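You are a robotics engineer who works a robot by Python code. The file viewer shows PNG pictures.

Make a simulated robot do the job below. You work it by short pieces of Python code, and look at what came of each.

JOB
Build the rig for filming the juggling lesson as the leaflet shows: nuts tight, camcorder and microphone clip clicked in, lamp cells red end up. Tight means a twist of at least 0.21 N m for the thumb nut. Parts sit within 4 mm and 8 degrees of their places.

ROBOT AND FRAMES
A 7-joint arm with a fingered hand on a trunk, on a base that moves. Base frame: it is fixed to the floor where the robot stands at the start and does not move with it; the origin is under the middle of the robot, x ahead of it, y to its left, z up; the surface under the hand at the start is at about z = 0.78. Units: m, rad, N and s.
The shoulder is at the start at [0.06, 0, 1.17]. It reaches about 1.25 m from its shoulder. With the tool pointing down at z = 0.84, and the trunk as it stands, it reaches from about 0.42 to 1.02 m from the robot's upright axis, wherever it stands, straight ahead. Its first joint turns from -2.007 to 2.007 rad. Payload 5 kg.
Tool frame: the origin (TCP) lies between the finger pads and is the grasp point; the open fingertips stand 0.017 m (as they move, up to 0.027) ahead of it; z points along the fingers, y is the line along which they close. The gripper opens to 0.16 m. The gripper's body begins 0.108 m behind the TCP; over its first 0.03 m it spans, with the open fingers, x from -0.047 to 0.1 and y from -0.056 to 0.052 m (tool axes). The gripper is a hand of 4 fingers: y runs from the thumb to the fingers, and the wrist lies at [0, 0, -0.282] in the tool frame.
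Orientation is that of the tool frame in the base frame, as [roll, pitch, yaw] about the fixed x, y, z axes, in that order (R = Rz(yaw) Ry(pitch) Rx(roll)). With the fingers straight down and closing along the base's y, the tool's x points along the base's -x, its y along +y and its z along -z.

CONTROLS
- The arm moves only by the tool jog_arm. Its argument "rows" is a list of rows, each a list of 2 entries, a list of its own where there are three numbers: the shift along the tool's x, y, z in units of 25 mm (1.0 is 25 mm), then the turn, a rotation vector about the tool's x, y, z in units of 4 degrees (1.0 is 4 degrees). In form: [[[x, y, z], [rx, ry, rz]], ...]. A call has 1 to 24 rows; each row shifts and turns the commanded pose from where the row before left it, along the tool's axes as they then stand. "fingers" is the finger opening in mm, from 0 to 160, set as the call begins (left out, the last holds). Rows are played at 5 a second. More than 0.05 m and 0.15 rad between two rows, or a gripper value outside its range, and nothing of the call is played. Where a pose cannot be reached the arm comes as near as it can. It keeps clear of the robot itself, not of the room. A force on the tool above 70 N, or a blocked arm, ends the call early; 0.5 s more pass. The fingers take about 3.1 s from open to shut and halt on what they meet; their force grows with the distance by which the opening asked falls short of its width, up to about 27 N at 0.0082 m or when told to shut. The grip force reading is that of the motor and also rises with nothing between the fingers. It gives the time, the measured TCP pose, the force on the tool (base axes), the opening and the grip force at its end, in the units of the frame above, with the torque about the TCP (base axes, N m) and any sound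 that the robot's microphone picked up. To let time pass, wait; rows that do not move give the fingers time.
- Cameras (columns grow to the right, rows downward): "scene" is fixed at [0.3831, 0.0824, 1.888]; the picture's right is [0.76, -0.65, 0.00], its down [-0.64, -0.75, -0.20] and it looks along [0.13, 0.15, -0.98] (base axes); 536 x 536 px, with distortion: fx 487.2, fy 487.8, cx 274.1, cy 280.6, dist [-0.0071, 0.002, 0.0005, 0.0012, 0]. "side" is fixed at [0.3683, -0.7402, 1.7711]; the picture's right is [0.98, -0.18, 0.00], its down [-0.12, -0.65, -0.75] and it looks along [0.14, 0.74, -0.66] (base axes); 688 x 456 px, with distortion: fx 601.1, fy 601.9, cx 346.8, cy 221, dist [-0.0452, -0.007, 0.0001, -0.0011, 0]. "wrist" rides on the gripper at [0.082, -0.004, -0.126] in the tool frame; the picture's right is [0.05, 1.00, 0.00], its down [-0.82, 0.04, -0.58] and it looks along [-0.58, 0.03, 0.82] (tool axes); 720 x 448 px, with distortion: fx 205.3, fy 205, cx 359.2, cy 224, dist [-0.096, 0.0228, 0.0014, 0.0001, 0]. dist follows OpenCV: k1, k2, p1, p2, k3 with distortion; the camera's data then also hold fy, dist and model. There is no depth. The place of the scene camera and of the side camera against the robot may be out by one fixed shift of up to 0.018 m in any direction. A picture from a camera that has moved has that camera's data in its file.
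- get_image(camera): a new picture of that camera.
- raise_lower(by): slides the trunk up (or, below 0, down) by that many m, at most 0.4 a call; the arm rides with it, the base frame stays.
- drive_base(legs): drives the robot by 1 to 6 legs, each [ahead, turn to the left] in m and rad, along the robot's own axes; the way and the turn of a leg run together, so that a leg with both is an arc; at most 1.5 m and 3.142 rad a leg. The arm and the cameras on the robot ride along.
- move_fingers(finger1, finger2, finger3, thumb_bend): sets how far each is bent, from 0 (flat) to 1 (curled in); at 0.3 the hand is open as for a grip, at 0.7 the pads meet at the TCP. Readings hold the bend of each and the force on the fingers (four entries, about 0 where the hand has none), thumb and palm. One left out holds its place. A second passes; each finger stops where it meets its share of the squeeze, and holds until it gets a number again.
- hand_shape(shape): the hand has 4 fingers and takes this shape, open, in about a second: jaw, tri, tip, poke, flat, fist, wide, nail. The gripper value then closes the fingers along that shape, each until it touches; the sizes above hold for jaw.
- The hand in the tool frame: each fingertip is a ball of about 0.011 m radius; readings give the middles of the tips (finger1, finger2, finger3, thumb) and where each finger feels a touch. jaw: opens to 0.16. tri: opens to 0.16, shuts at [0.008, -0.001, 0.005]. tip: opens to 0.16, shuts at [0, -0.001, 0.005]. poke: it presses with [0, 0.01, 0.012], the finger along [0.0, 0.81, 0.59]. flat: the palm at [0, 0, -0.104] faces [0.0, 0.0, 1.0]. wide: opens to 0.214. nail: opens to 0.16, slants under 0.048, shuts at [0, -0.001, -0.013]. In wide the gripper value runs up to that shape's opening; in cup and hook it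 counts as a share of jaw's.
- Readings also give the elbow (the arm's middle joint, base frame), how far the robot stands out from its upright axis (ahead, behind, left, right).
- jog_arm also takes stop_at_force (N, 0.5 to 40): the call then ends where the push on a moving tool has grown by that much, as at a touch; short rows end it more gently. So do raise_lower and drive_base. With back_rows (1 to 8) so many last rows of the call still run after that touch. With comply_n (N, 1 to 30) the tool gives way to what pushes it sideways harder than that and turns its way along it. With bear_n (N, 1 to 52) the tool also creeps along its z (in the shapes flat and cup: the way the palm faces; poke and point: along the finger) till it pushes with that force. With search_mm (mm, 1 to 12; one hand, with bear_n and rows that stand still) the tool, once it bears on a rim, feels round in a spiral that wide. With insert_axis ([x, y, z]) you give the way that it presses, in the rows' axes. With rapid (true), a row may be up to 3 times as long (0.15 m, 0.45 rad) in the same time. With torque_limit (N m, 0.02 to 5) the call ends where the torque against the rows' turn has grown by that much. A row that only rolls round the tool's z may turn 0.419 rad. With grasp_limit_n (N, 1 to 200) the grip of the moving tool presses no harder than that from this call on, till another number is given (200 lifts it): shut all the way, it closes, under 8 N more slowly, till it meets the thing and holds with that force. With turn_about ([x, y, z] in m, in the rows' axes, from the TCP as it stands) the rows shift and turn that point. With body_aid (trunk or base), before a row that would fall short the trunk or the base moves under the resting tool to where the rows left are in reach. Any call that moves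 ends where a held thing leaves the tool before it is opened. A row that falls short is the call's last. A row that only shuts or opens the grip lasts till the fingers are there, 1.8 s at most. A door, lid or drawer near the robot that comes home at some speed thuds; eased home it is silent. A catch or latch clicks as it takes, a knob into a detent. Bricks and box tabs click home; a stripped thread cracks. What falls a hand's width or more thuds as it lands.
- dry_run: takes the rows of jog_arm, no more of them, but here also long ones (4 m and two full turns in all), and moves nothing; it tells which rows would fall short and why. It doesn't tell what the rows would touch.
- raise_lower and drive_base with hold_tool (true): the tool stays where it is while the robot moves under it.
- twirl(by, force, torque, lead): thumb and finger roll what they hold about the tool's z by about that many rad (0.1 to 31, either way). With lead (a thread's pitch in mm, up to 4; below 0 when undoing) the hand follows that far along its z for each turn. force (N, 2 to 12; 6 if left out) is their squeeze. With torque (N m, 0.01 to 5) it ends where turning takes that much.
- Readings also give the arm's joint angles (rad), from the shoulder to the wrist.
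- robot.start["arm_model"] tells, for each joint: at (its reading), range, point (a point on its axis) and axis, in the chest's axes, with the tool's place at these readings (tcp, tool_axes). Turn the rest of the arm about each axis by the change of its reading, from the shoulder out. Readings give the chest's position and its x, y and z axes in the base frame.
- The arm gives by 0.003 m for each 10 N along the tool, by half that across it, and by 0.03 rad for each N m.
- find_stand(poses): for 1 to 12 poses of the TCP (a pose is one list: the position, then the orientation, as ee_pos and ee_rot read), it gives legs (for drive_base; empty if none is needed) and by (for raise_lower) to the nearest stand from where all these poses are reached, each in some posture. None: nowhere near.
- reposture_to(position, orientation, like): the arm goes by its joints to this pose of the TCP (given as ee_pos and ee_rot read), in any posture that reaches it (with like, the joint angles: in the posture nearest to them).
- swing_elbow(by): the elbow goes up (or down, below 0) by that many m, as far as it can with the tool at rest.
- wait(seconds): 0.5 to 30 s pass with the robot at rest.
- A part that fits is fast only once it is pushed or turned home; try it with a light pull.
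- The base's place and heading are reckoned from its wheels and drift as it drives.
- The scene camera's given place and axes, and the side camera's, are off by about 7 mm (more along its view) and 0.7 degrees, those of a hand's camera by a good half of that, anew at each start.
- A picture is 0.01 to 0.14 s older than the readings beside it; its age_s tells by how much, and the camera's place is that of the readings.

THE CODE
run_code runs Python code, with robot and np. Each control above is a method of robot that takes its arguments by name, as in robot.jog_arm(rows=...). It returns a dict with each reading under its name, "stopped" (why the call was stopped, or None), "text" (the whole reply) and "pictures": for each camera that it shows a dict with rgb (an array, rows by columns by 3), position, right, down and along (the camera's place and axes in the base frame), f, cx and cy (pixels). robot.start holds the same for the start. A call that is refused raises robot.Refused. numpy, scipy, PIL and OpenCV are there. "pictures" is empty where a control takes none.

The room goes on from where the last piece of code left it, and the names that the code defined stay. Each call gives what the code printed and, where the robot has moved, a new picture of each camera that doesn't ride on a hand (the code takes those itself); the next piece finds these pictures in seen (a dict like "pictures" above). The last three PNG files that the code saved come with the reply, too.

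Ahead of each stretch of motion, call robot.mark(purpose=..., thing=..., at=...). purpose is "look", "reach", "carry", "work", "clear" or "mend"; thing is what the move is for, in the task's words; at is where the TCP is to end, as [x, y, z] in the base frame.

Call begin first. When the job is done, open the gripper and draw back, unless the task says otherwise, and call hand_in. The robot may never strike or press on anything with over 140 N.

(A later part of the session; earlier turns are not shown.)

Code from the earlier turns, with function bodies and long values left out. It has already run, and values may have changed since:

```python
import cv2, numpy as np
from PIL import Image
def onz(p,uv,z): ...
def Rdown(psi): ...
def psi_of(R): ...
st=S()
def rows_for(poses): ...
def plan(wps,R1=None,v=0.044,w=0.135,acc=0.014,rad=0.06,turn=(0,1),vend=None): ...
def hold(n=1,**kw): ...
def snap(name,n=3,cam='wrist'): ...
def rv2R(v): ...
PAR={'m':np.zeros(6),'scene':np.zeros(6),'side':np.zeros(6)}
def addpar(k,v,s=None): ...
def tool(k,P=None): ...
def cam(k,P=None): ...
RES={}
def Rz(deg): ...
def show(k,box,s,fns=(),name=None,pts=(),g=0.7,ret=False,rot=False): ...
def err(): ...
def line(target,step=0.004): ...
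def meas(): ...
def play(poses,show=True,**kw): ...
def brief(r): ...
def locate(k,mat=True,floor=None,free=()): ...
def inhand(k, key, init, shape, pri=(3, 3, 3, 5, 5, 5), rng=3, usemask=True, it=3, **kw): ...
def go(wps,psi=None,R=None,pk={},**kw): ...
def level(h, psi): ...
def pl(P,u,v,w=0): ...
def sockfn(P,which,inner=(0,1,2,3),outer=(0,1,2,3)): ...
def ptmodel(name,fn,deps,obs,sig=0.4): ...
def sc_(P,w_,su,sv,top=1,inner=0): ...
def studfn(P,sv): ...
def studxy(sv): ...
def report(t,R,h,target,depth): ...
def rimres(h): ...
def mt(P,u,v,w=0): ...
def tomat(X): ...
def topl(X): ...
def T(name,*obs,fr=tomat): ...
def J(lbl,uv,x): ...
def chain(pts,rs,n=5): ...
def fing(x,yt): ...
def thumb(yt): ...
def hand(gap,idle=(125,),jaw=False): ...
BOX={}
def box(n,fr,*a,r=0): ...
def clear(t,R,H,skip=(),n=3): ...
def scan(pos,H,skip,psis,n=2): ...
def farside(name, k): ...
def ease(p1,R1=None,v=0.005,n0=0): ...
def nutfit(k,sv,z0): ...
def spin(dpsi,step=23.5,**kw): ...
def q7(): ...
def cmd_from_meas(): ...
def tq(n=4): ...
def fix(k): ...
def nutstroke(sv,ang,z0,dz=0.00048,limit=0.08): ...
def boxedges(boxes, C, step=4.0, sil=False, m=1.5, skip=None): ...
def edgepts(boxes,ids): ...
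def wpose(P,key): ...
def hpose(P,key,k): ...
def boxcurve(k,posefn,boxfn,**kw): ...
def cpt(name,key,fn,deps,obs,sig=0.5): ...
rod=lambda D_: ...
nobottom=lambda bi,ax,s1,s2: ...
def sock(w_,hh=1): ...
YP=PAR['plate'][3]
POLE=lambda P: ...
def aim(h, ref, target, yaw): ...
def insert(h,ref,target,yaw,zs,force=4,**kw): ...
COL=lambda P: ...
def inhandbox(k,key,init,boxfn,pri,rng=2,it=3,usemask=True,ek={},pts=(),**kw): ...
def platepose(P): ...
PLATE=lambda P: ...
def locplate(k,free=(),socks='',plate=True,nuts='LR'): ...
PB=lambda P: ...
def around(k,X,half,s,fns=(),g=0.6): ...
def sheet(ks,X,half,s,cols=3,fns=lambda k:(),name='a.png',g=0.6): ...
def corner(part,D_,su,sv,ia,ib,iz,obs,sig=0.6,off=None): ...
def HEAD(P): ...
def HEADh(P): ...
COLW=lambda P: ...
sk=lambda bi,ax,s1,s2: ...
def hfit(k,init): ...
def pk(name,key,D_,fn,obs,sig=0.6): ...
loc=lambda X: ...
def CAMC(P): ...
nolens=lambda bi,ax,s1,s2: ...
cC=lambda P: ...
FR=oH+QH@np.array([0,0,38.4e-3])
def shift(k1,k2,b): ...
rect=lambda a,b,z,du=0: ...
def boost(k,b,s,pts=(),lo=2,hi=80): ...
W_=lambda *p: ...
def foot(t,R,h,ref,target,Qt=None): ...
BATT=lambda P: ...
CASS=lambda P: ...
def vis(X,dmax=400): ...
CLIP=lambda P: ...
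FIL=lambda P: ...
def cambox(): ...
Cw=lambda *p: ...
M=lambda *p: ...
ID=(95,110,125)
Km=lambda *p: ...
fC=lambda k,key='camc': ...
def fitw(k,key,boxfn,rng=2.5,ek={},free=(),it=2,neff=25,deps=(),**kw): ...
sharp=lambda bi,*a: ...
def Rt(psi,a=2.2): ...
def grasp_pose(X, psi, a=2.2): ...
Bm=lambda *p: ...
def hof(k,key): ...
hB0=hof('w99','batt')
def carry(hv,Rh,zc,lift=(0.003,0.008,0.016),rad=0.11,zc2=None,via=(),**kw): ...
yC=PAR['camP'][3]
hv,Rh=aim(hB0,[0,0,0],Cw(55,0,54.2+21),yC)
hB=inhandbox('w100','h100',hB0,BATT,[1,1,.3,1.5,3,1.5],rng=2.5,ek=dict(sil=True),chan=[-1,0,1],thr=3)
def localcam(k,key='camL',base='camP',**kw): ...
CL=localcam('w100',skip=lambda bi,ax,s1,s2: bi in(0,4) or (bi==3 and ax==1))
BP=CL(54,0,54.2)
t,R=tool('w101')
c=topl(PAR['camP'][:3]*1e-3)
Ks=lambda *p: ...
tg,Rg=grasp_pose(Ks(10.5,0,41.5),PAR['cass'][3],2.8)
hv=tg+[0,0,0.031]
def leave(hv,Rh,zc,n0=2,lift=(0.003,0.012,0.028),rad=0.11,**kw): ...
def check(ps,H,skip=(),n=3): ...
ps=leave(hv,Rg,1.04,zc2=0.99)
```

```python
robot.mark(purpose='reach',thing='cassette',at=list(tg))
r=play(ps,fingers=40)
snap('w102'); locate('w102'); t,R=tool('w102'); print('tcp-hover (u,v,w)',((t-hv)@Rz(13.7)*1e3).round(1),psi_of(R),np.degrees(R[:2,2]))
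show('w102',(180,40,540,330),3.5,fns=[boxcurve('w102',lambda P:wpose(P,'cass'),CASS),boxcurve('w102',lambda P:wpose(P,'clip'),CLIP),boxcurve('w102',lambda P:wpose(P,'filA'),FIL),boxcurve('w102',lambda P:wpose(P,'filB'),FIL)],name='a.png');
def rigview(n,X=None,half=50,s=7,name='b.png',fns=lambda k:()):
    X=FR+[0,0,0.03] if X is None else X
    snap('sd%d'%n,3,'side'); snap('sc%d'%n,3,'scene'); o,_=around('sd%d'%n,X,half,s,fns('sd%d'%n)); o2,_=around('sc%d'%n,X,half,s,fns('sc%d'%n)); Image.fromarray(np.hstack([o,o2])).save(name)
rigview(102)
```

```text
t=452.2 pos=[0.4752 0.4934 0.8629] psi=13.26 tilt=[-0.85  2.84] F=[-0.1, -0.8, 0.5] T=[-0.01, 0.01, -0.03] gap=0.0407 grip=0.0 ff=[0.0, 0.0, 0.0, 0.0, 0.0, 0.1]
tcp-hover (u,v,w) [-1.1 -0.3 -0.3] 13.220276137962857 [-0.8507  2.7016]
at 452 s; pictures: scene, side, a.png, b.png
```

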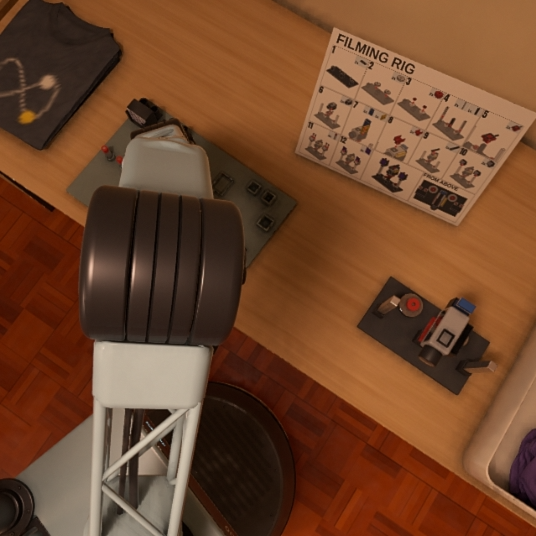

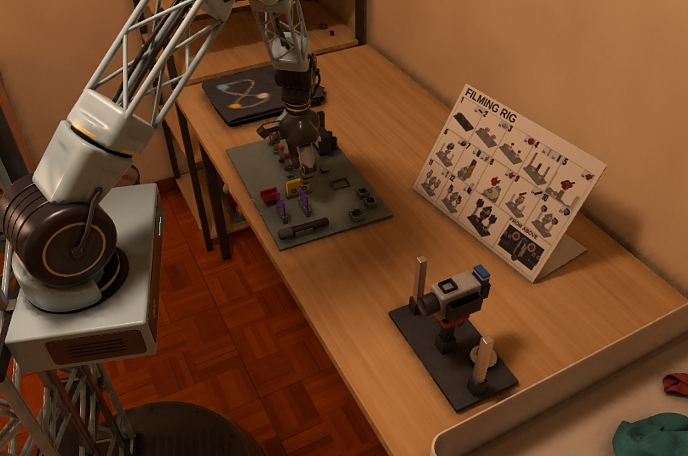

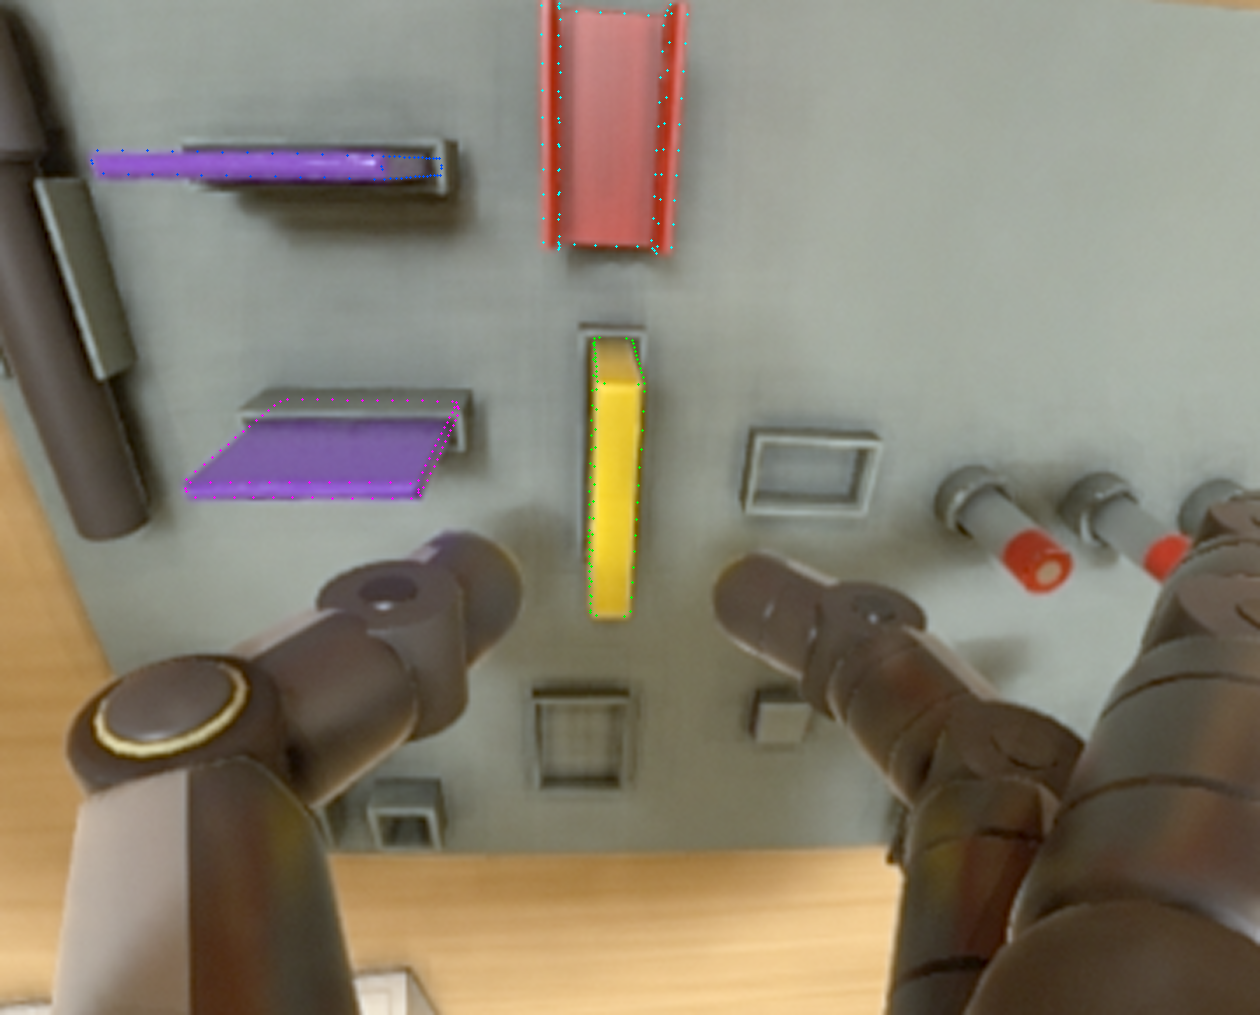

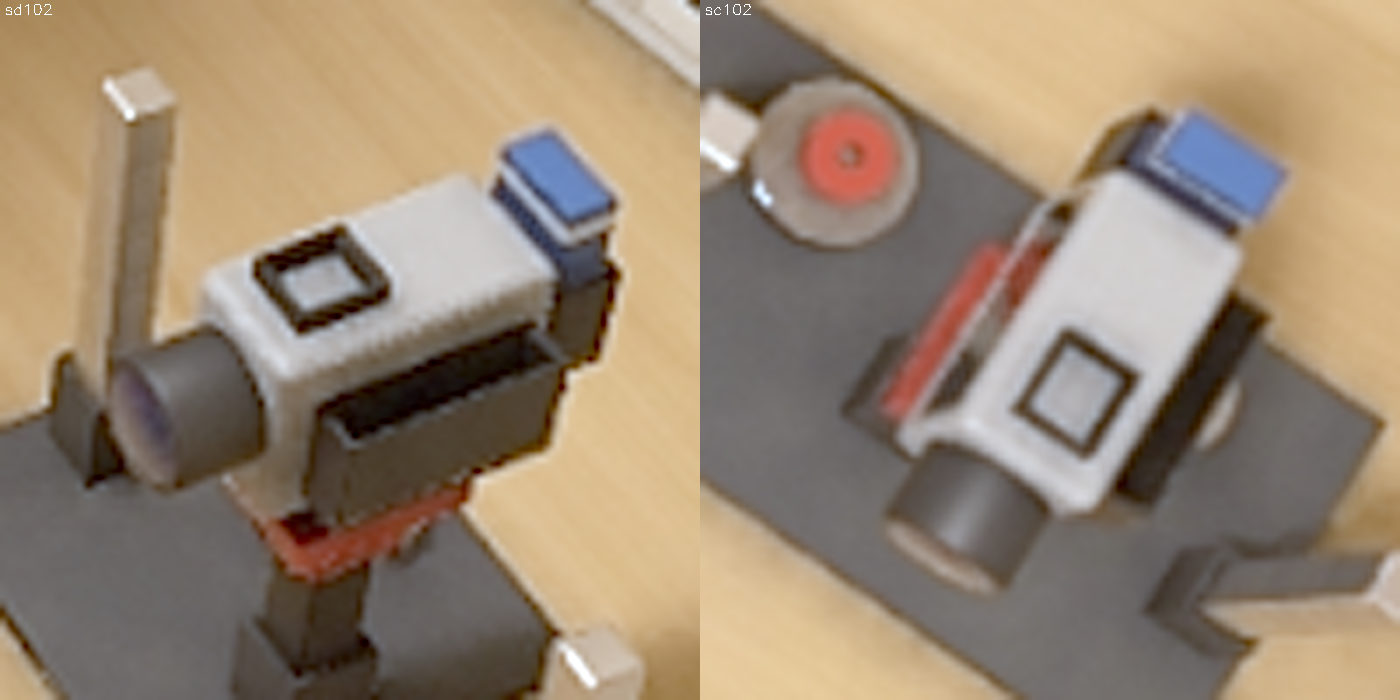

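```python
YEL=[0.6,0.6,-1.2]
fitw('w102','cass',CASS,ek=dict(sil=True,skip=lambda bi,ax,s1,s2: ax<2 and s2==0),chan=YEL,thr=3,rng=2)
tg,Rg=grasp_pose(Ks(10.5,0,41.8),PAR['cass'][3],2.8)
fix('w102')
robot.mark(purpose='reach',thing='cassette',at=list(tg))
r=play(ease(tg,Rg,v=0.006,n0=2),fingers=20)
snap('w103',2); locate('w103'); t,R=tool('w103'); print('tcp-tg',((t-tg)@Rz(13.7)*1e3).round(1),psi_of(R),np.degrees(R[:2,2]))
if abs(((t-tg)@Rz(13.7))[1])<0.0015 and (t-tg)[2]<0.002:
    r=hold(3,fingers=0,grasp_limit_n=13)
snap('w104',2); locate('w104'); t,R=tool('w104'); print('tcp-tg',((t-tg)@Rz(13.7)*1e3).round(1),psi_of(R),np.degrees(R[:2,2]))
hK0=hof('w104','cass'); print(hK0)
show('w104',(220,100,500,330),4.5,fns=[boxcurve('w104',lambda P:wpose(P,'cass'),CASS)],name='a.png');
```

```text
cass [466.71 490.44 786.84  14.16   0.49  -0.39] [0.2  0.17 0.05 0.13 0.23 0.24] n 38 med 0.64
t=453.9 pos=[0.4763 0.493  0.8339] psi=14.07 tilt=[-0.73  2.92] F=[0.2, -0.3, 0.1] T=[-0.03, 0.03, -0.04] gap=0.0203 grip=0.1 ff=[0.0, 0.0, 0.0, 0.1, 0.0, 0.1]
tcp-tg [ 0.3 -0.4 -0. ] 14.005408437267565 [-0.7367  2.8679]
t=455.8 pos=[0.4761 0.4927 0.8339] psi=14.08 tilt=[-0.62  2.95] F=[-0.1, 0.5, 0.2] T=[0.03, 0.02, 0.04] gap=0.0074 grip=12.8 ff=[0.0, 11.1, 0.0, 0.0, 10.9, 0.1] || mean force: [0.02, 0.05, 0.09] | touch: [-, [-0.0005, 0.0062, 0.0049], -, [-0.0001, -0.0036, 0.0041]]
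tcp-tg [ 0.  -0.5 -0.1] 14.027322850022525 [-0.6753  2.8805]
[10.172  -2.1348 46.7655  2.5784 -0.4494 -0.1456]
at 456 s; pictures: scene, side, a.png
```

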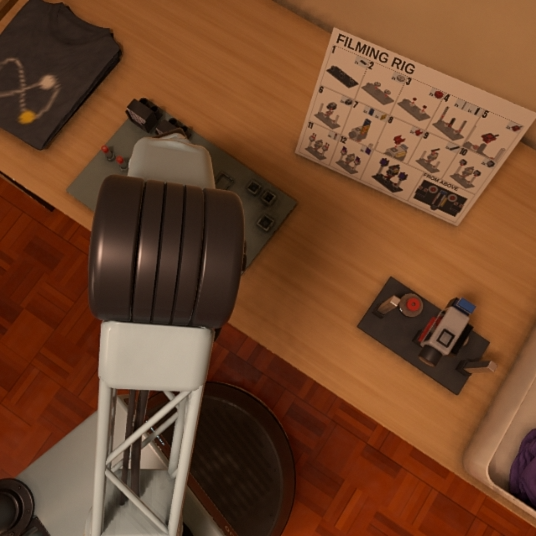

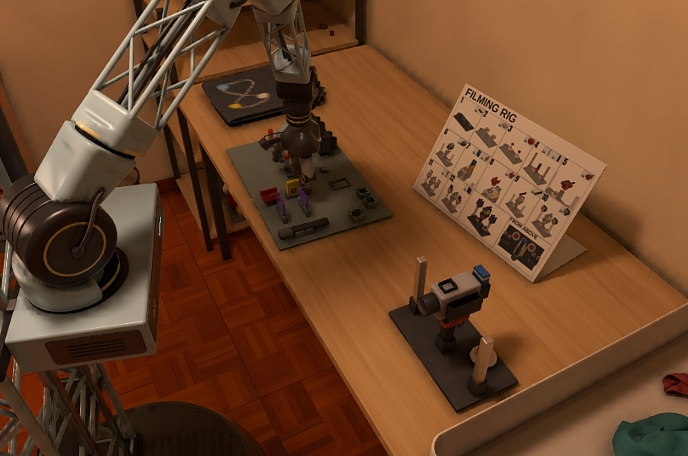

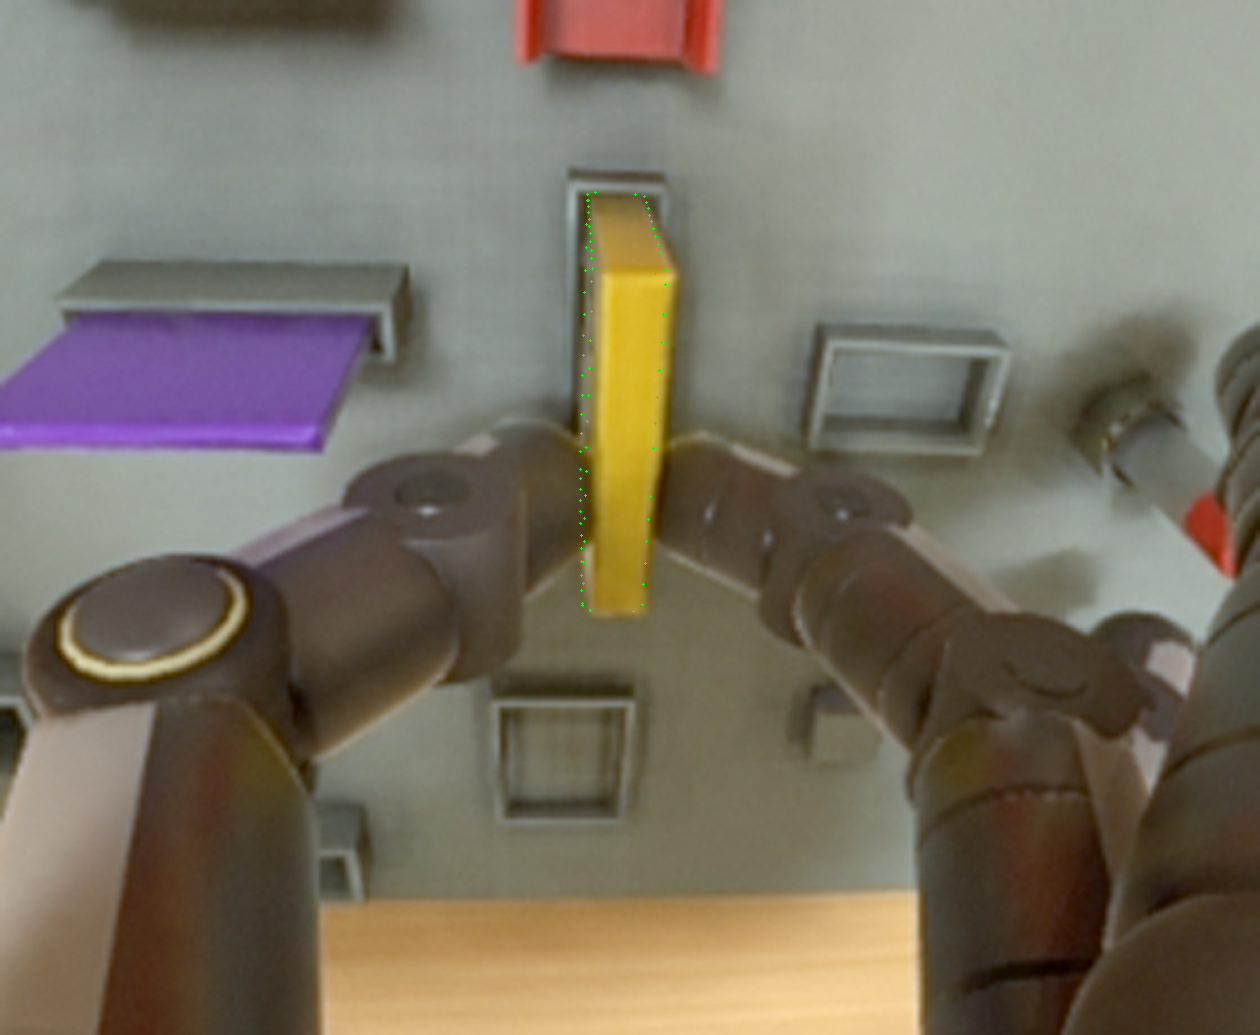

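```python
hK1=inhandbox('w104','h104',hK0+[0,1,0,0,0,0],CASS,[1,1.5,.2,2,1,1.5],rng=2.5,ek=dict(sil=True,skip=lambda bi,ax,s1,s2: ax<2 and s2==0),chan=YEL,thr=3)
fix('w104'); BOX.pop('cass')
hv,Rh=aim(hK1,[0,0,0],Cw(1.6,-30.5,54.7+21),yC)
robot.mark(purpose='carry',thing='cassette',at=list(aim(hK1,[0,0,0],Cw(1.6,-29.7,40),yC)[0]))
ps=carry(hv,Rh,1.06)
print([ (topl(p).round(0).tolist()) for p,_ in ps[-7:]]); check(ps,hand(10,ID),n=4)
r=play(ps)
snap('w105'); locplate('w105'); t,R=tool('w105')
hK=inhandbox('w105','h105',hK1,CASS,[1,1,.3,1.5,3,1.5],rng=2.5,ek=dict(sil=True),chan=YEL,thr=3)
CL=localcam('w105',skip=lambda bi,ax,s1,s2: bi in(0,3,4))
KP=CL(1.6,-29.7,54.7); foot(t,R,hK,[0,0,0],KP)
show('w105',(280,90,440,280),6,fns=['h105']+fC('w105','camL'),name='a.png');
```

```text
h104 [10.02 -2.86 46.77  4.66 -0.89 -0.04] [0.69 0.42 0.2  0.45 0.73 0.58] n 17 med 0.33
rows 24
[[-19.0, 125.0, 270.0], [-13.0, 80.0, 270.0], [-7.0, 36.0, 269.0], [-3.0, 0.0, 266.0], [1.0, -25.0, 259.0], [1.0, -31.0, 244.0], [1.0, -31.0, 235.0]]
[(8.4, 'filtA', 'th', 1), (34.9, 'shoe', 'f2', 23), (99.4, 'poleL', 'th', 18)]
t=461.1 pos=[ 0.7128 -0.0783  1.026 ] psi=15.32 tilt=[-2.03  4.16] F=[-0.2, 1.1, -0.8] T=[-0.01, 0.04, 0.01] gap=0.0075 grip=13.1 ff=[0.1, 11.0, 0.0, 0.0, 11.1, 0.0] || touch: [-, [-0.0005, 0.0062, 0.0048], -, [-0.0003, -0.0036, 0.0044]]
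h105 [ 9.5  -2.59 46.8   4.05 -0.82  0.76] [0.21 0.1  0.3  0.16 0.46 0.28] n 30 med 0.56
camL [690.78 -52.32 902.88  15.18  -0.1    0.2 ] [0.27 0.19 0.19 0.25 0.17 0.19] n 42 med 0.61
local-base [1.2  0.17 0.05]
ref-target (u,v,w) mm [ 2.2  0.5 22.5] tilt [ 0.2 -0.4] yaw 14.6 tcp-cmd [2.3 2.2 1.6]
at 461 s; pictures: scene, side, a.png
```

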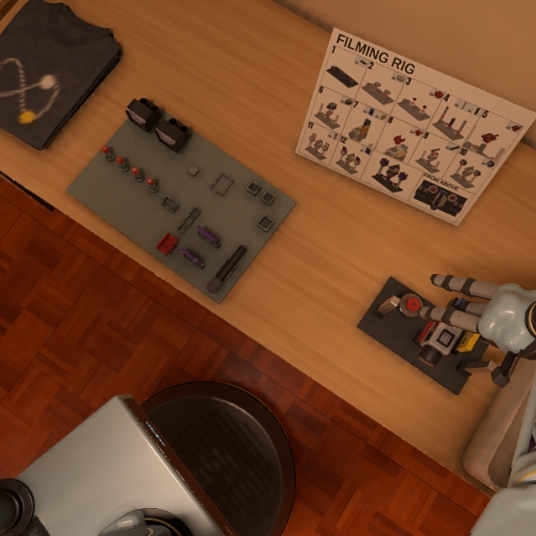

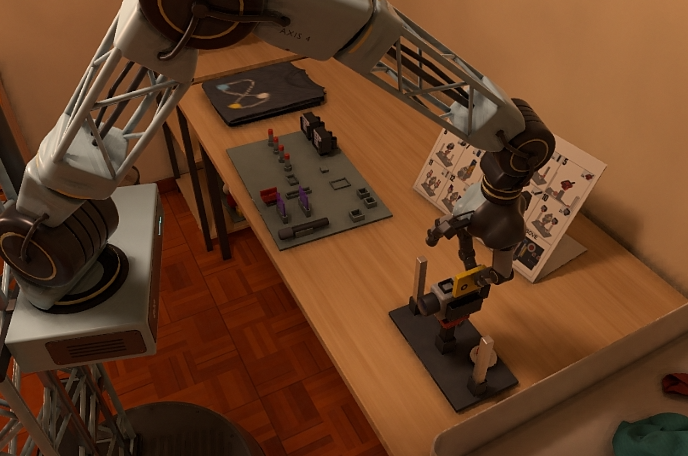

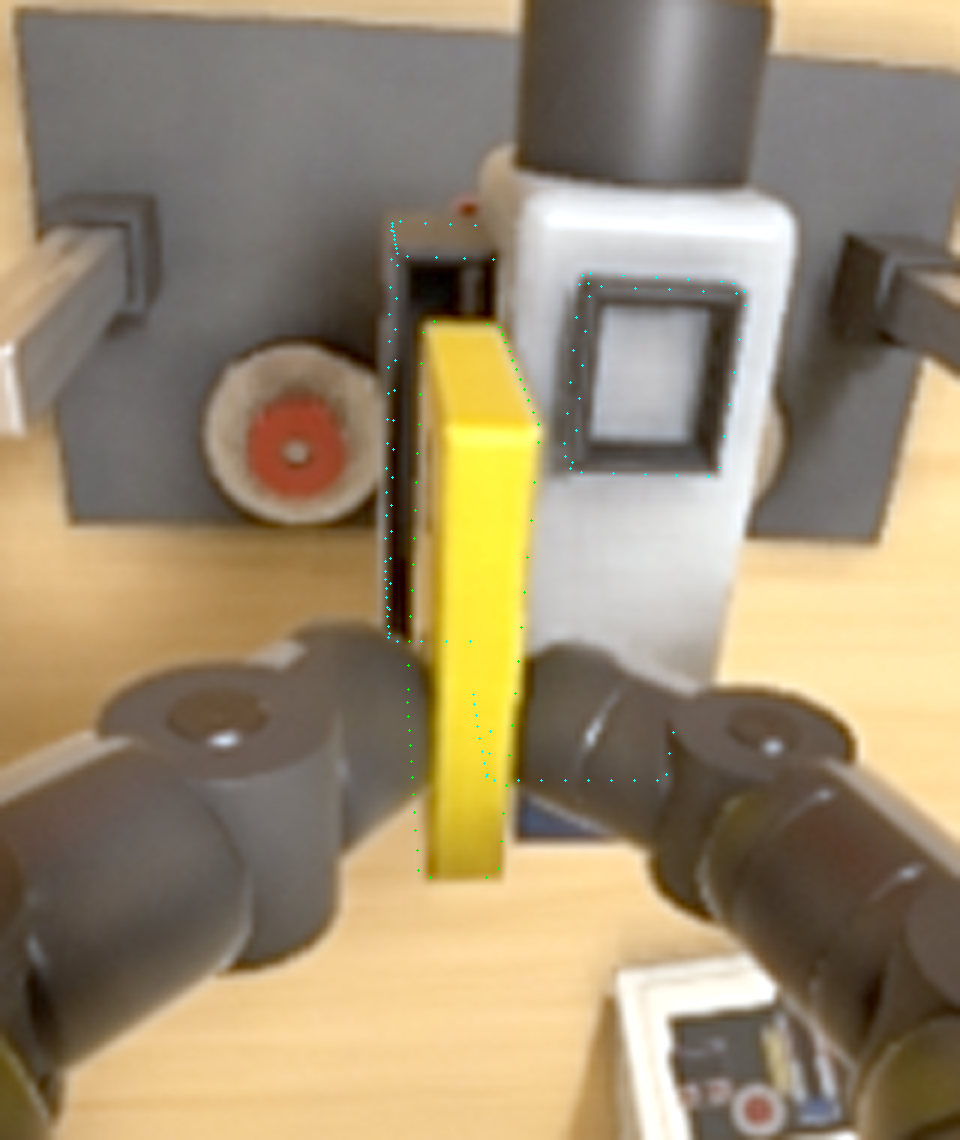

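```python
fix('w105')
robot.mark(purpose='carry',thing='cassette',at=list(aim(hK,[0,0,0],KP-[0,0,0.0135],yC)[0]))
r,p=insert(hK,[0,0,0],KP+Rz(YP)@[-0.0003,-0.0002,0],PAR['camL'][3],[12,7,3,0,-3,-6,-9,-12,-14],force=2.5)
snap('w106'); locplate('w106'); t,R=tool('w106')
hK2=inhandbox('w106','h106',hK,lambda P:[(-29.8,29.8,-5.2,5.2,16,47.9)],[1,1,.5,1.5,3,1.5],rng=2.5,ek=dict(sil=True,skip=lambda bi,ax,s1,s2: ax<2 and s2==0),chan=YEL,thr=3)
CL=localcam('w106',skip=lambda bi,ax,s1,s2: bi in(0,3,4)); KP=CL(1.6,-29.7,54.7)
foot(t,R,hK,[0,0,0],KP)
show('w106',(280,90,440,280),6,fns=['h106']+fC('w106','camL'),name='a.png'); rigview(106)
```

```text
t=463.6 pos=[ 0.7095 -0.079   0.9879] psi=16.16 tilt=[-1.57  3.75] F=[0.2, -0.8, 0.9] T=[0.0, -0.03, -0.03] gap=0.0075 grip=12.8 ff=[0.0, 12.6, 0.1, 0.0, 11.5, 0.1] || touch: [-, [-0.0001, 0.006, 0.0064], -, [0.0003, -0.0044, 0.0048]]
depth mm 14.0
h106 [ 9.64 -2.31 46.81  3.91 -0.81  0.78] [0.86 0.48 0.5  0.53 0.99 0.6 ] n 13 med 0.17
camL [690.52 -51.98 902.82  15.38  -0.04   0.23] [0.27 0.17 0.19 0.31 0.16 0.19] n 36 med 0.69
local-base [ 1.03  0.56 -0.01]
ref-target (u,v,w) mm [ -0.8  -0.1 -14.8] tilt [-0.3 -0.1] yaw 15.4 tcp-cmd [-0.8  0.2 -0.9]
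at 464 s; pictures: scene, side, a.png, b.png
```

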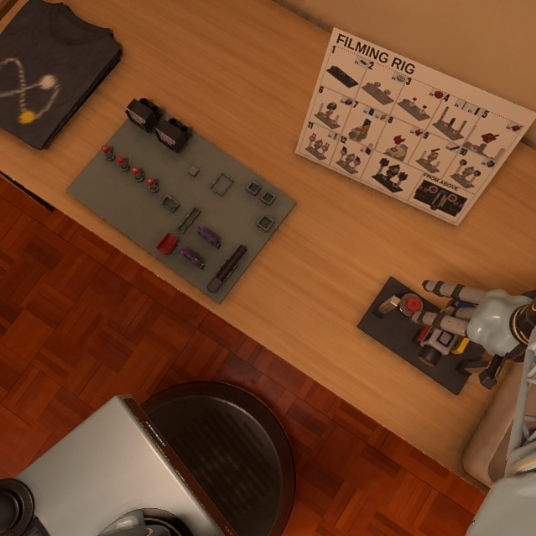

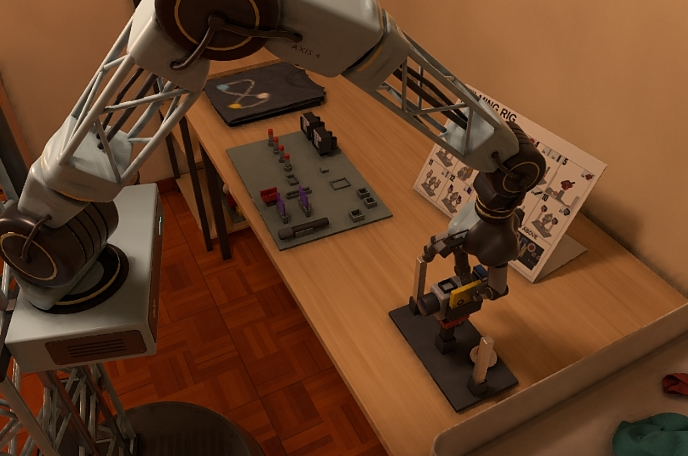

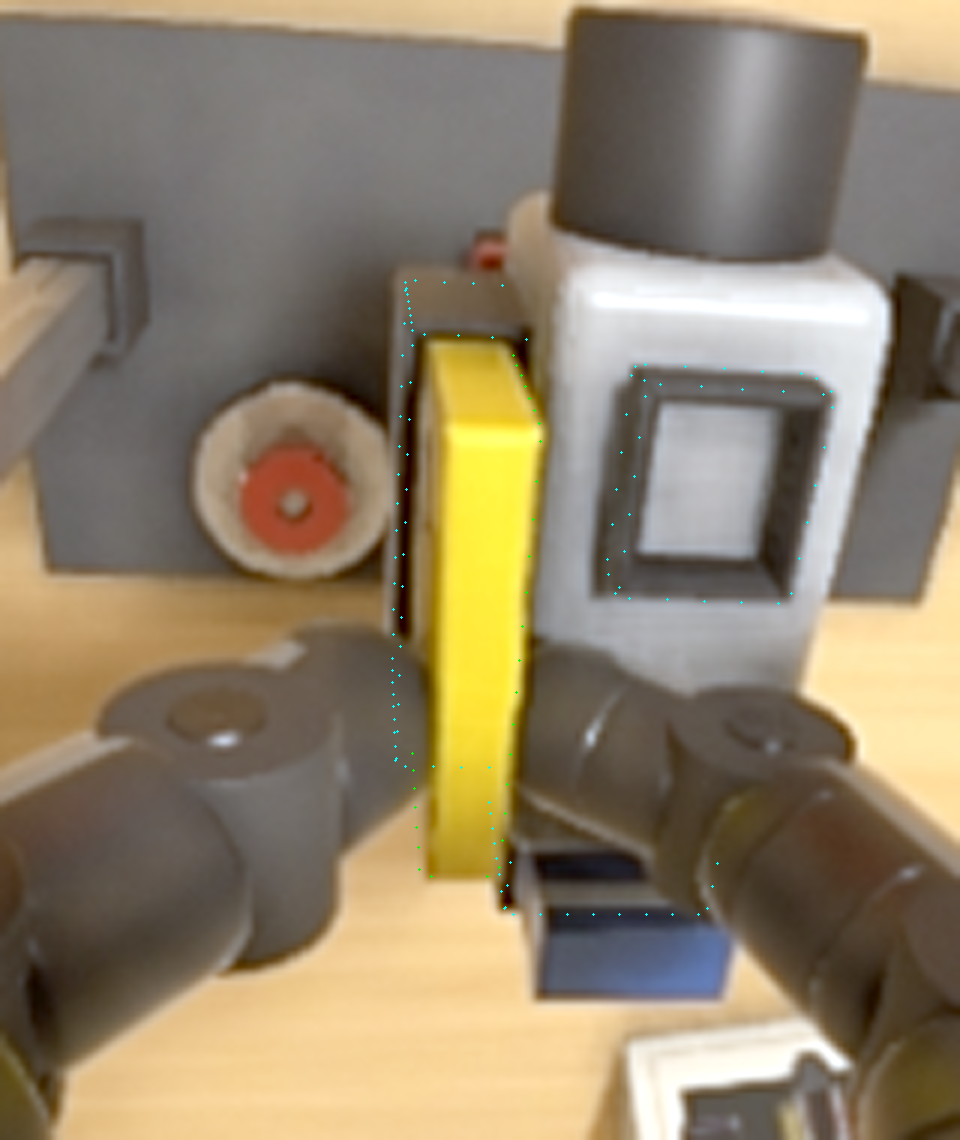

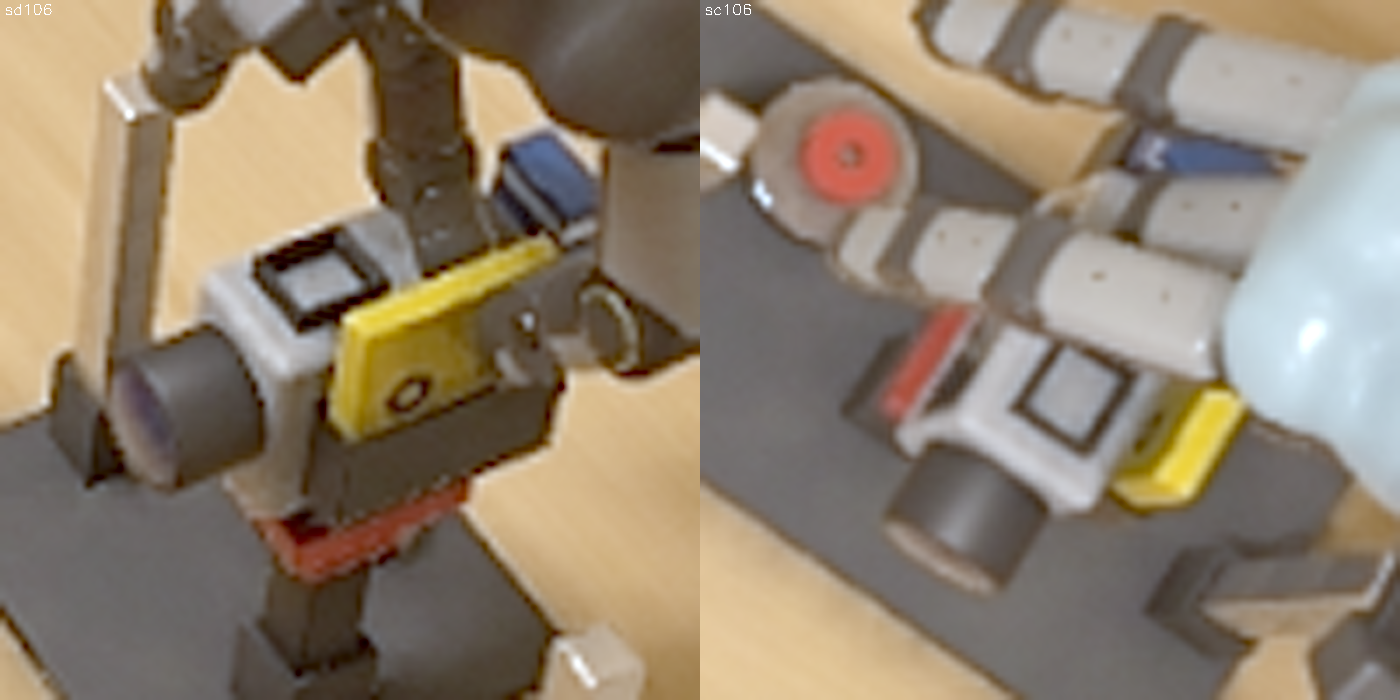

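```python
fix('w106'); p0=st.p.copy()
robot.mark(purpose='clear',thing='cassette',at=list(p0+[0,0,0.012]))
r=play([(p0+[0,0,z],st.R) for z in (0.0005,0.001,0.004,0.012)],fingers=36)
snap('w107'); locplate('w107'); t,R=tool('w107')
CL=localcam('w107',skip=lambda bi,ax,s1,s2: bi in(0,3,4))
addpar('casP',[*(CL(1.6,-29.7,24.5)*1e3),PAR['camL'][3],0,0],[0.5,0.5,10,0.5,1,1])
TOPK=lambda P:[(-29.8,29.8,-5.2,5.2,31,47.9)]
fitw('w107','casP',TOPK,ek=dict(sil=True,skip=lambda bi,ax,s1,s2: ax<2 and s2==0),chan=YEL,thr=3,rng=4,it=3)
print((PAR['casP'][:3]*1e-3-CL(0,0,0))@Rz(yC)*1e3)
show('w107',(280,90,440,280),6,fns=[boxcurve('w107',lambda P:wpose(P,'casP'),TOPK)]+fC('w107','camL'),name='a.png'); rigview(107)
```

```text
t=465.8 pos=[ 0.7092 -0.079   1.0017] psi=16.16 tilt=[-1.57  3.75] F=[-1.1, -0.4, -0.8] T=[0.0, 0.01, -0.03] gap=0.0371 grip=0.1 ff=[0.0, 0.0, 0.0, 0.1, 0.1, 0.1]
camL [690.74 -52.42 902.89  14.7    0.07   0.24] [0.25 0.18 0.19 0.22 0.16 0.18] n 50 med 0.74
local-base [1.14 0.08 0.06]
casP [699.73 -80.4  925.89  15.01   0.72  -0.  ] [0.44 0.4  0.8  0.19 0.46 0.64] n 24 med 0.62
[  1.2748 -29.3577  23.0022]
at 466 s; pictures: scene, side, a.png, b.png
```

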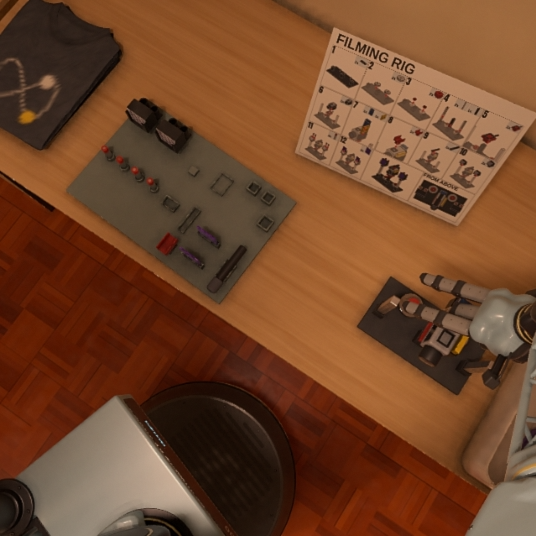

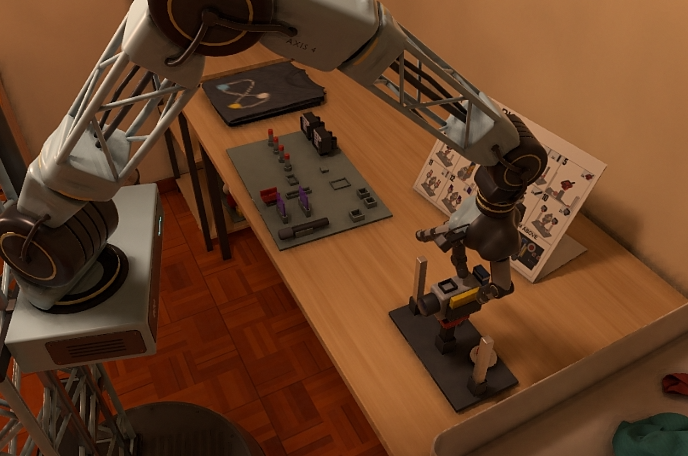

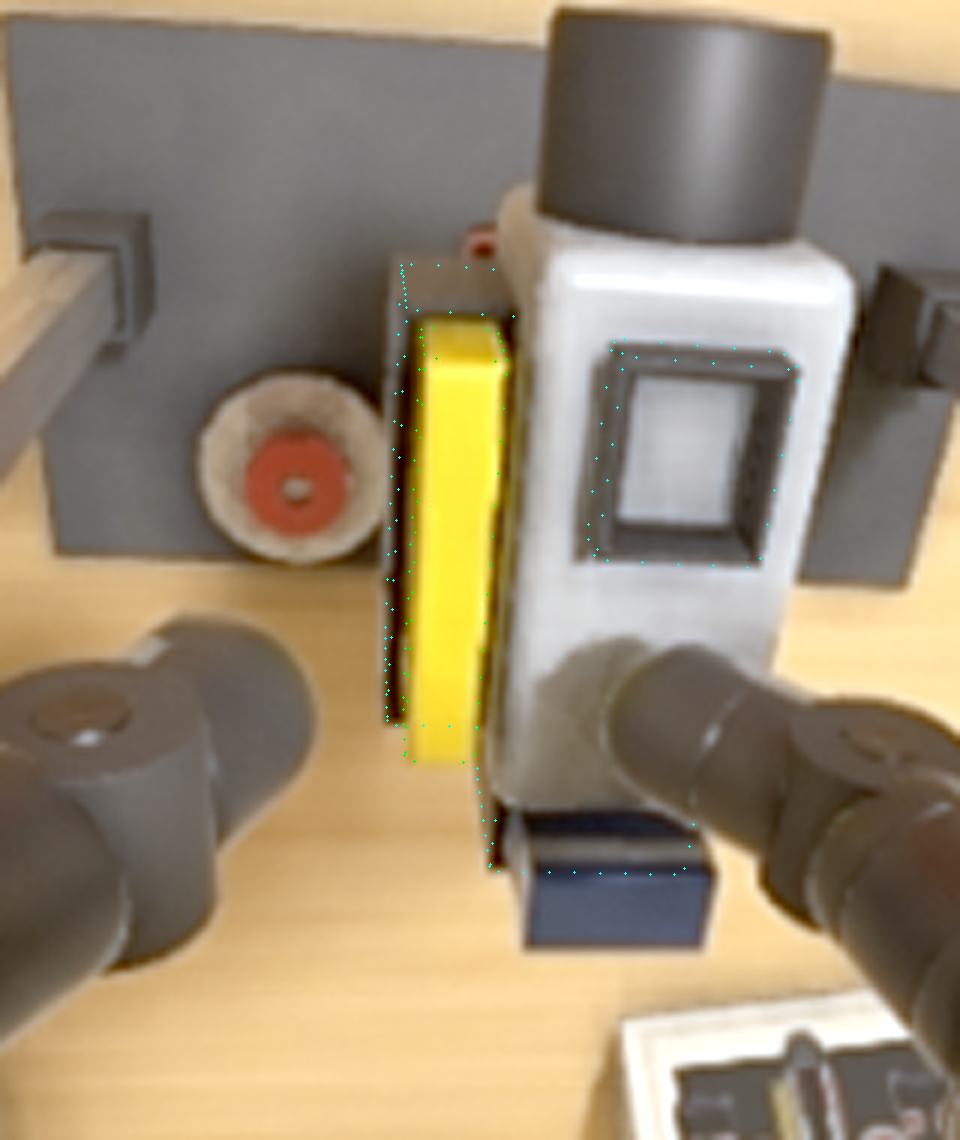

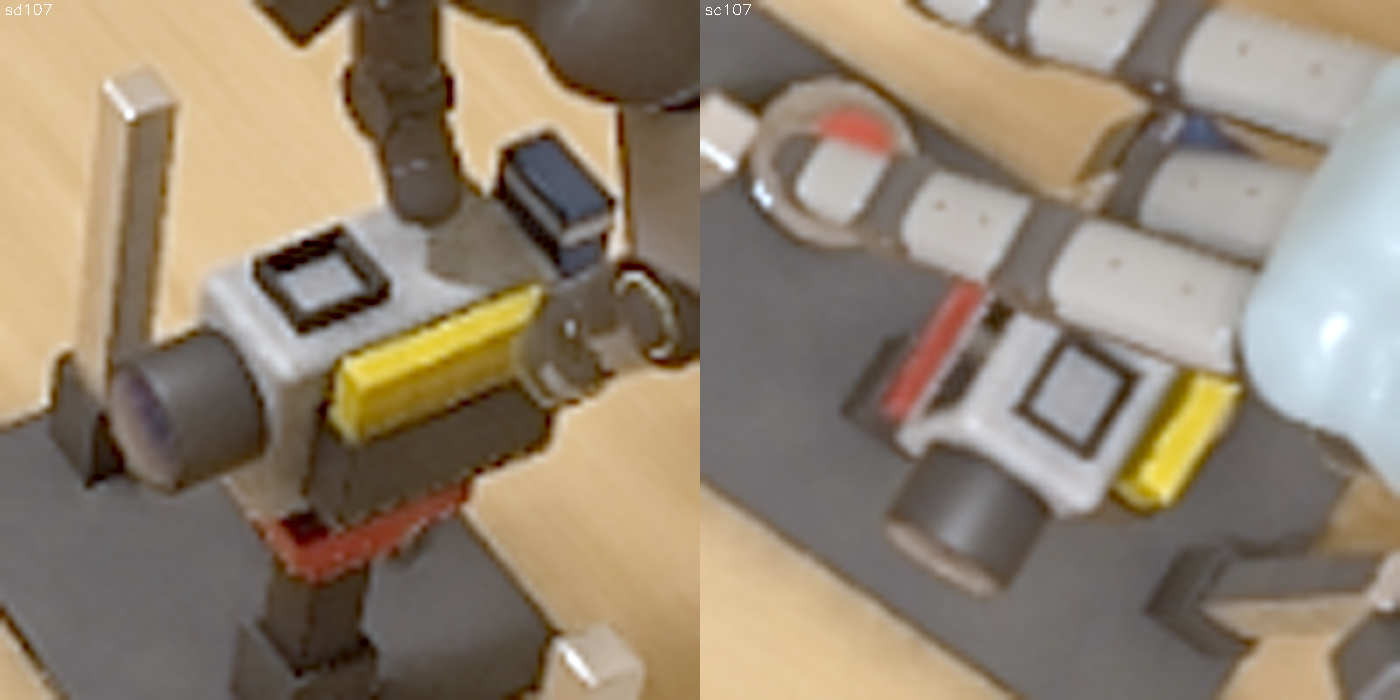

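```python
PAR['camP']=PAR['camL'].copy(); cambox(); c=topl(PAR['camP'][:3]*1e-3)
box('battP','pl',c[0]+46,c[0]+62,c[1]-15,c[1]+15,c[2]+23,c[2]+78); box('casP','pl',c[0]-28.5,c[0]+31.5,c[1]-35,c[1]-24,c[2]+23,c[2]+71)
box('filtBh','mat',-110,-100.5,-150,-94.3,0,20); box('filtAh','mat',-49.7,-40.3,-150,-94.7,0,20); box('matS','mat',-400,400,-400,400,-20,0)
def Rtb(psi,a=2.2,b=0):  # b: wrist leans toward the camera side (tool +x)
    return Rdown(psi)@rv2R([0,-np.radians(b),0])@rv2R([-np.radians(a),0,0])
print(Rtb(13.7,0,25)[:,2]@Rz(13.7))
def gp(X,R): return np.array(X)-R@np.array([0,-0.0007,0.005])
for du in (0,-3,-6,-9,-13):
    for b in (0,15,25,32):
        R=Rtb(13.7,2.2,b); t=gp(M(-111.9+du,-57.5,29),R)
        print(du,b,[(float(x[0]),x[1],x[2]) for x in clear(t,R,hand(33,ID),('clip',),4)])
XM=mt(PAR,-112,-58,10)*1e-3
UM=sheet(['w3b','w18','w22','w97','w85','w99'],XM,55,4,g=0.5,name='a.png')
```

```text
[ 0.4226 -0.     -0.9063]
0 0 [(-9.5, 'filtB', 'th'), (0.3, 'filtBh', 'th'), (13.9, 'matS', 'th'), (34.6, 'batth', 'f3')]
0 15 [(-3.7, 'filtB', 'th'), (0.3, 'filtBh', 'th'), (11.2, 'matS', 'f1'), (35.7, 'cassh', 'f2')]
0 25 [(-1.9, 'filtB', 'th'), (0.3, 'filtBh', 'th'), (6.7, 'matS', 'f1'), (35.7, 'cassh', 'f2')]
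0 32 [(-1.1, 'filtB', 'th'), (0.3, 'filtBh', 'th'), (3.9, 'matS', 'f1'), (35.7, 'cassh', 'f2')]
-3 0 [(-6.5, 'filtB', 'th'), (1.1, 'filtBh', 'th'), (13.9, 'matS', 'th'), (37.2, 'batth', 'f3')]
-3 15 [(-0.9, 'filtB', 'th'), (1.1, 'filtBh', 'th'), (11.2, 'matS', 'f1'), (38.4, 'cassh', 'f2')]
-3 25 [(0.6, 'filtB', 'th'), (1.1, 'filtBh', 'th'), (6.7, 'matS', 'f1'), (38.4, 'cassh', 'f2')]
-3 32 [(1.1, 'filtB', 'th'), (1.1, 'filtBh', 'th'), (3.9, 'matS', 'f1'), (38.4, 'cassh', 'f2')]
-6 0 [(-3.5, 'filtB', 'th'), (2.5, 'filtBh', 'th'), (13.9, 'matS', 'th'), (39.8, 'batth', 'f3')]
-6 15 [(1.8, 'filtB', 'th'), (2.4, 'filtBh', 'th'), (11.2, 'matS', 'f1'), (41.1, 'cassh', 'f2')]
-6 25 [(2.4, 'filtBh', 'th'), (3.0, 'filtB', 'th'), (6.7, 'matS', 'f1'), (41.1, 'cassh', 'f2')]
-6 32 [(2.4, 'filtBh', 'th'), (3.4, 'filtB', 'th'), (3.9, 'matS', 'f1'), (41.1, 'cassh', 'f2')]
-9 0 [(-0.5, 'filtB', 'th'), (4.3, 'filtBh', 'th'), (13.9, 'matS', 'th'), (42.5, 'batth', 'f3')]
-9 15 [(4.2, 'filtBh', 'th'), (4.6, 'filtB', 'th'), (11.2, 'matS', 'f1'), (43.8, 'cassh', 'f2')]
-9 25 [(4.2, 'filtBh', 'th'), (5.5, 'filtB', 'th'), (6.7, 'matS', 'f1'), (43.8, 'cassh', 'f2')]
-9 32 [(3.9, 'matS', 'f1'), (4.2, 'filtBh', 'th'), (5.5, 'filtB', 'th'), (43.8, 'cassh', 'f2')]
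-13 0 [(3.5, 'filtB', 'th'), (7.1, 'filtBh', 'th'), (13.9, 'matS', 'th'), (46.2, 'batth', 'f3')]
-13 15 [(7.1, 'filtBh', 'th'), (8.3, 'filtB', 'th'), (11.2, 'matS', 'f1'), (47.5, 'cassh', 'f2')]
-13 25 [(6.7, 'matS', 'f1'), (7.1, 'filtBh', 'th'), (8.8, 'filtB', 'th'), (47.5, 'cassh', 'f2')]
-13 32 [(3.9, 'matS', 'f1'), (7.1, 'filtBh', 'th'), (8.7, 'filtB', 'th'), (47.5, 'cassh', 'f2')]
at 466 s; pictures: a.png
```

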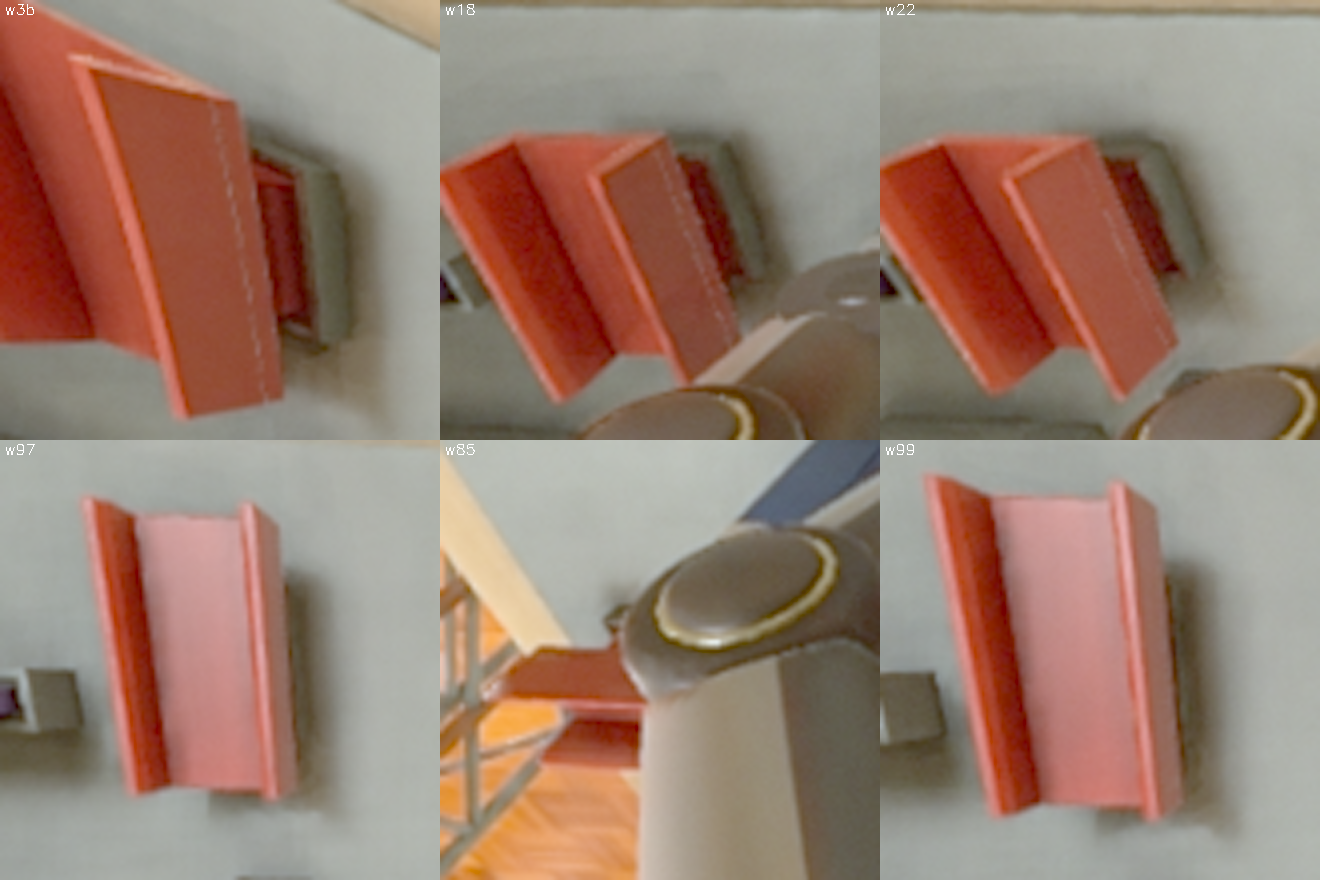

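```python
U=UM; Lp=lambda X:(lambda o,Q:(X-o)@Q*1e3)(*wpose(PAR,'clip'))
for nm,obs in [('hF',{'w18':(735,143),'w22':(1162,142),'w3b':(342,178)}),('hB',{'w18':(767,275),'w22':(1208,268),'w3b':(350,335)}),('fF',{'w18':(707,160),'w22':(1140,160),'w3b':(295,175)}),('fB',{'w18':(744,272),'w22':(1178,268),'w3b':(305,320)})]:
    z=0 if nm[0]=='h' else 0.005
    print(nm,[Lp(onz(cam(k),U[k](*xy),0.78686+z)).round(1).tolist() for k,xy in obs.items()])
Cm=lambda *p:(lambda o,Q:o+Q@np.array(p)*1e-3)(*wpose(PAR,'clip'))
Rg=Rtb(PAR['clip'][3],2.2,20); tg=gp(Cm(-8,0,29),Rg); print(clear(tg,Rg,hand(34,ID),('clip',),4))
hv=tg+np.array([0,0,0.030])+Rz(13.7)@[-0.008,0,0]; print(clear(hv,Rg,hand(36,ID),(),4))
fix('w107')
ps=leave(hv,Rg,1.03,n0=0,lift=(0.008,),zc2=0.96,turn=(0.1,0.8)); check(ps,hand(36,ID),n=6)
print(robot.dry_run(rows=rows_for(ps))['text'])
```

```text
hF [[-12.6, 12.6, -0.1], [-13.5, 10.4, -0.1], [-12.8, 11.2, -0.1]]
hB [[16.7, 10.2, 0.1], [15.3, 9.8, 0.0], [14.1, 10.4, 0.0]]
fF [[-11.2, 9.4, 5.0], [-11.8, 8.6, 5.0], [-11.4, 7.7, 5.0]]
fB [[13.1, 8.9, 5.0], [12.4, 7.2, 5.0], [12.5, 6.5, 5.0]]
[(np.float64(3.3), 'filtBh', 'th'), (np.float64(4.0), 'filtB', 'th'), (np.float64(8.9), 'matS', 'f1'), (np.float64(43.0), 'cassh', 'f2')]
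[(np.float64(10.5), 'filtB', 'th'), (np.float64(15.2), 'clip', 'th'), (np.float64(28.3), 'filtBh', 'th'), (np.float64(38.9), 'matS', 'f1')]
rows 20
[(10.5, 'filtB', 'th', 19), (19.3, 'shoe', 'f2', 1), (28.7, 'casP', 'th', 2), (40.6, 'body', 'th', 4), (55.6, 'poleL', 'th', 6), (145.5, 'filtA', 'f1', 10)]
every row is in reach
fingertips at the last pose, as now bent (base frame): [[0.313, 0.577, 0.859], [0.37, 0.494, 0.848], [0.368, 0.59, 0.88], [0.384, 0.437, 0.848]]
at 466 s; pictures: scene, side
```

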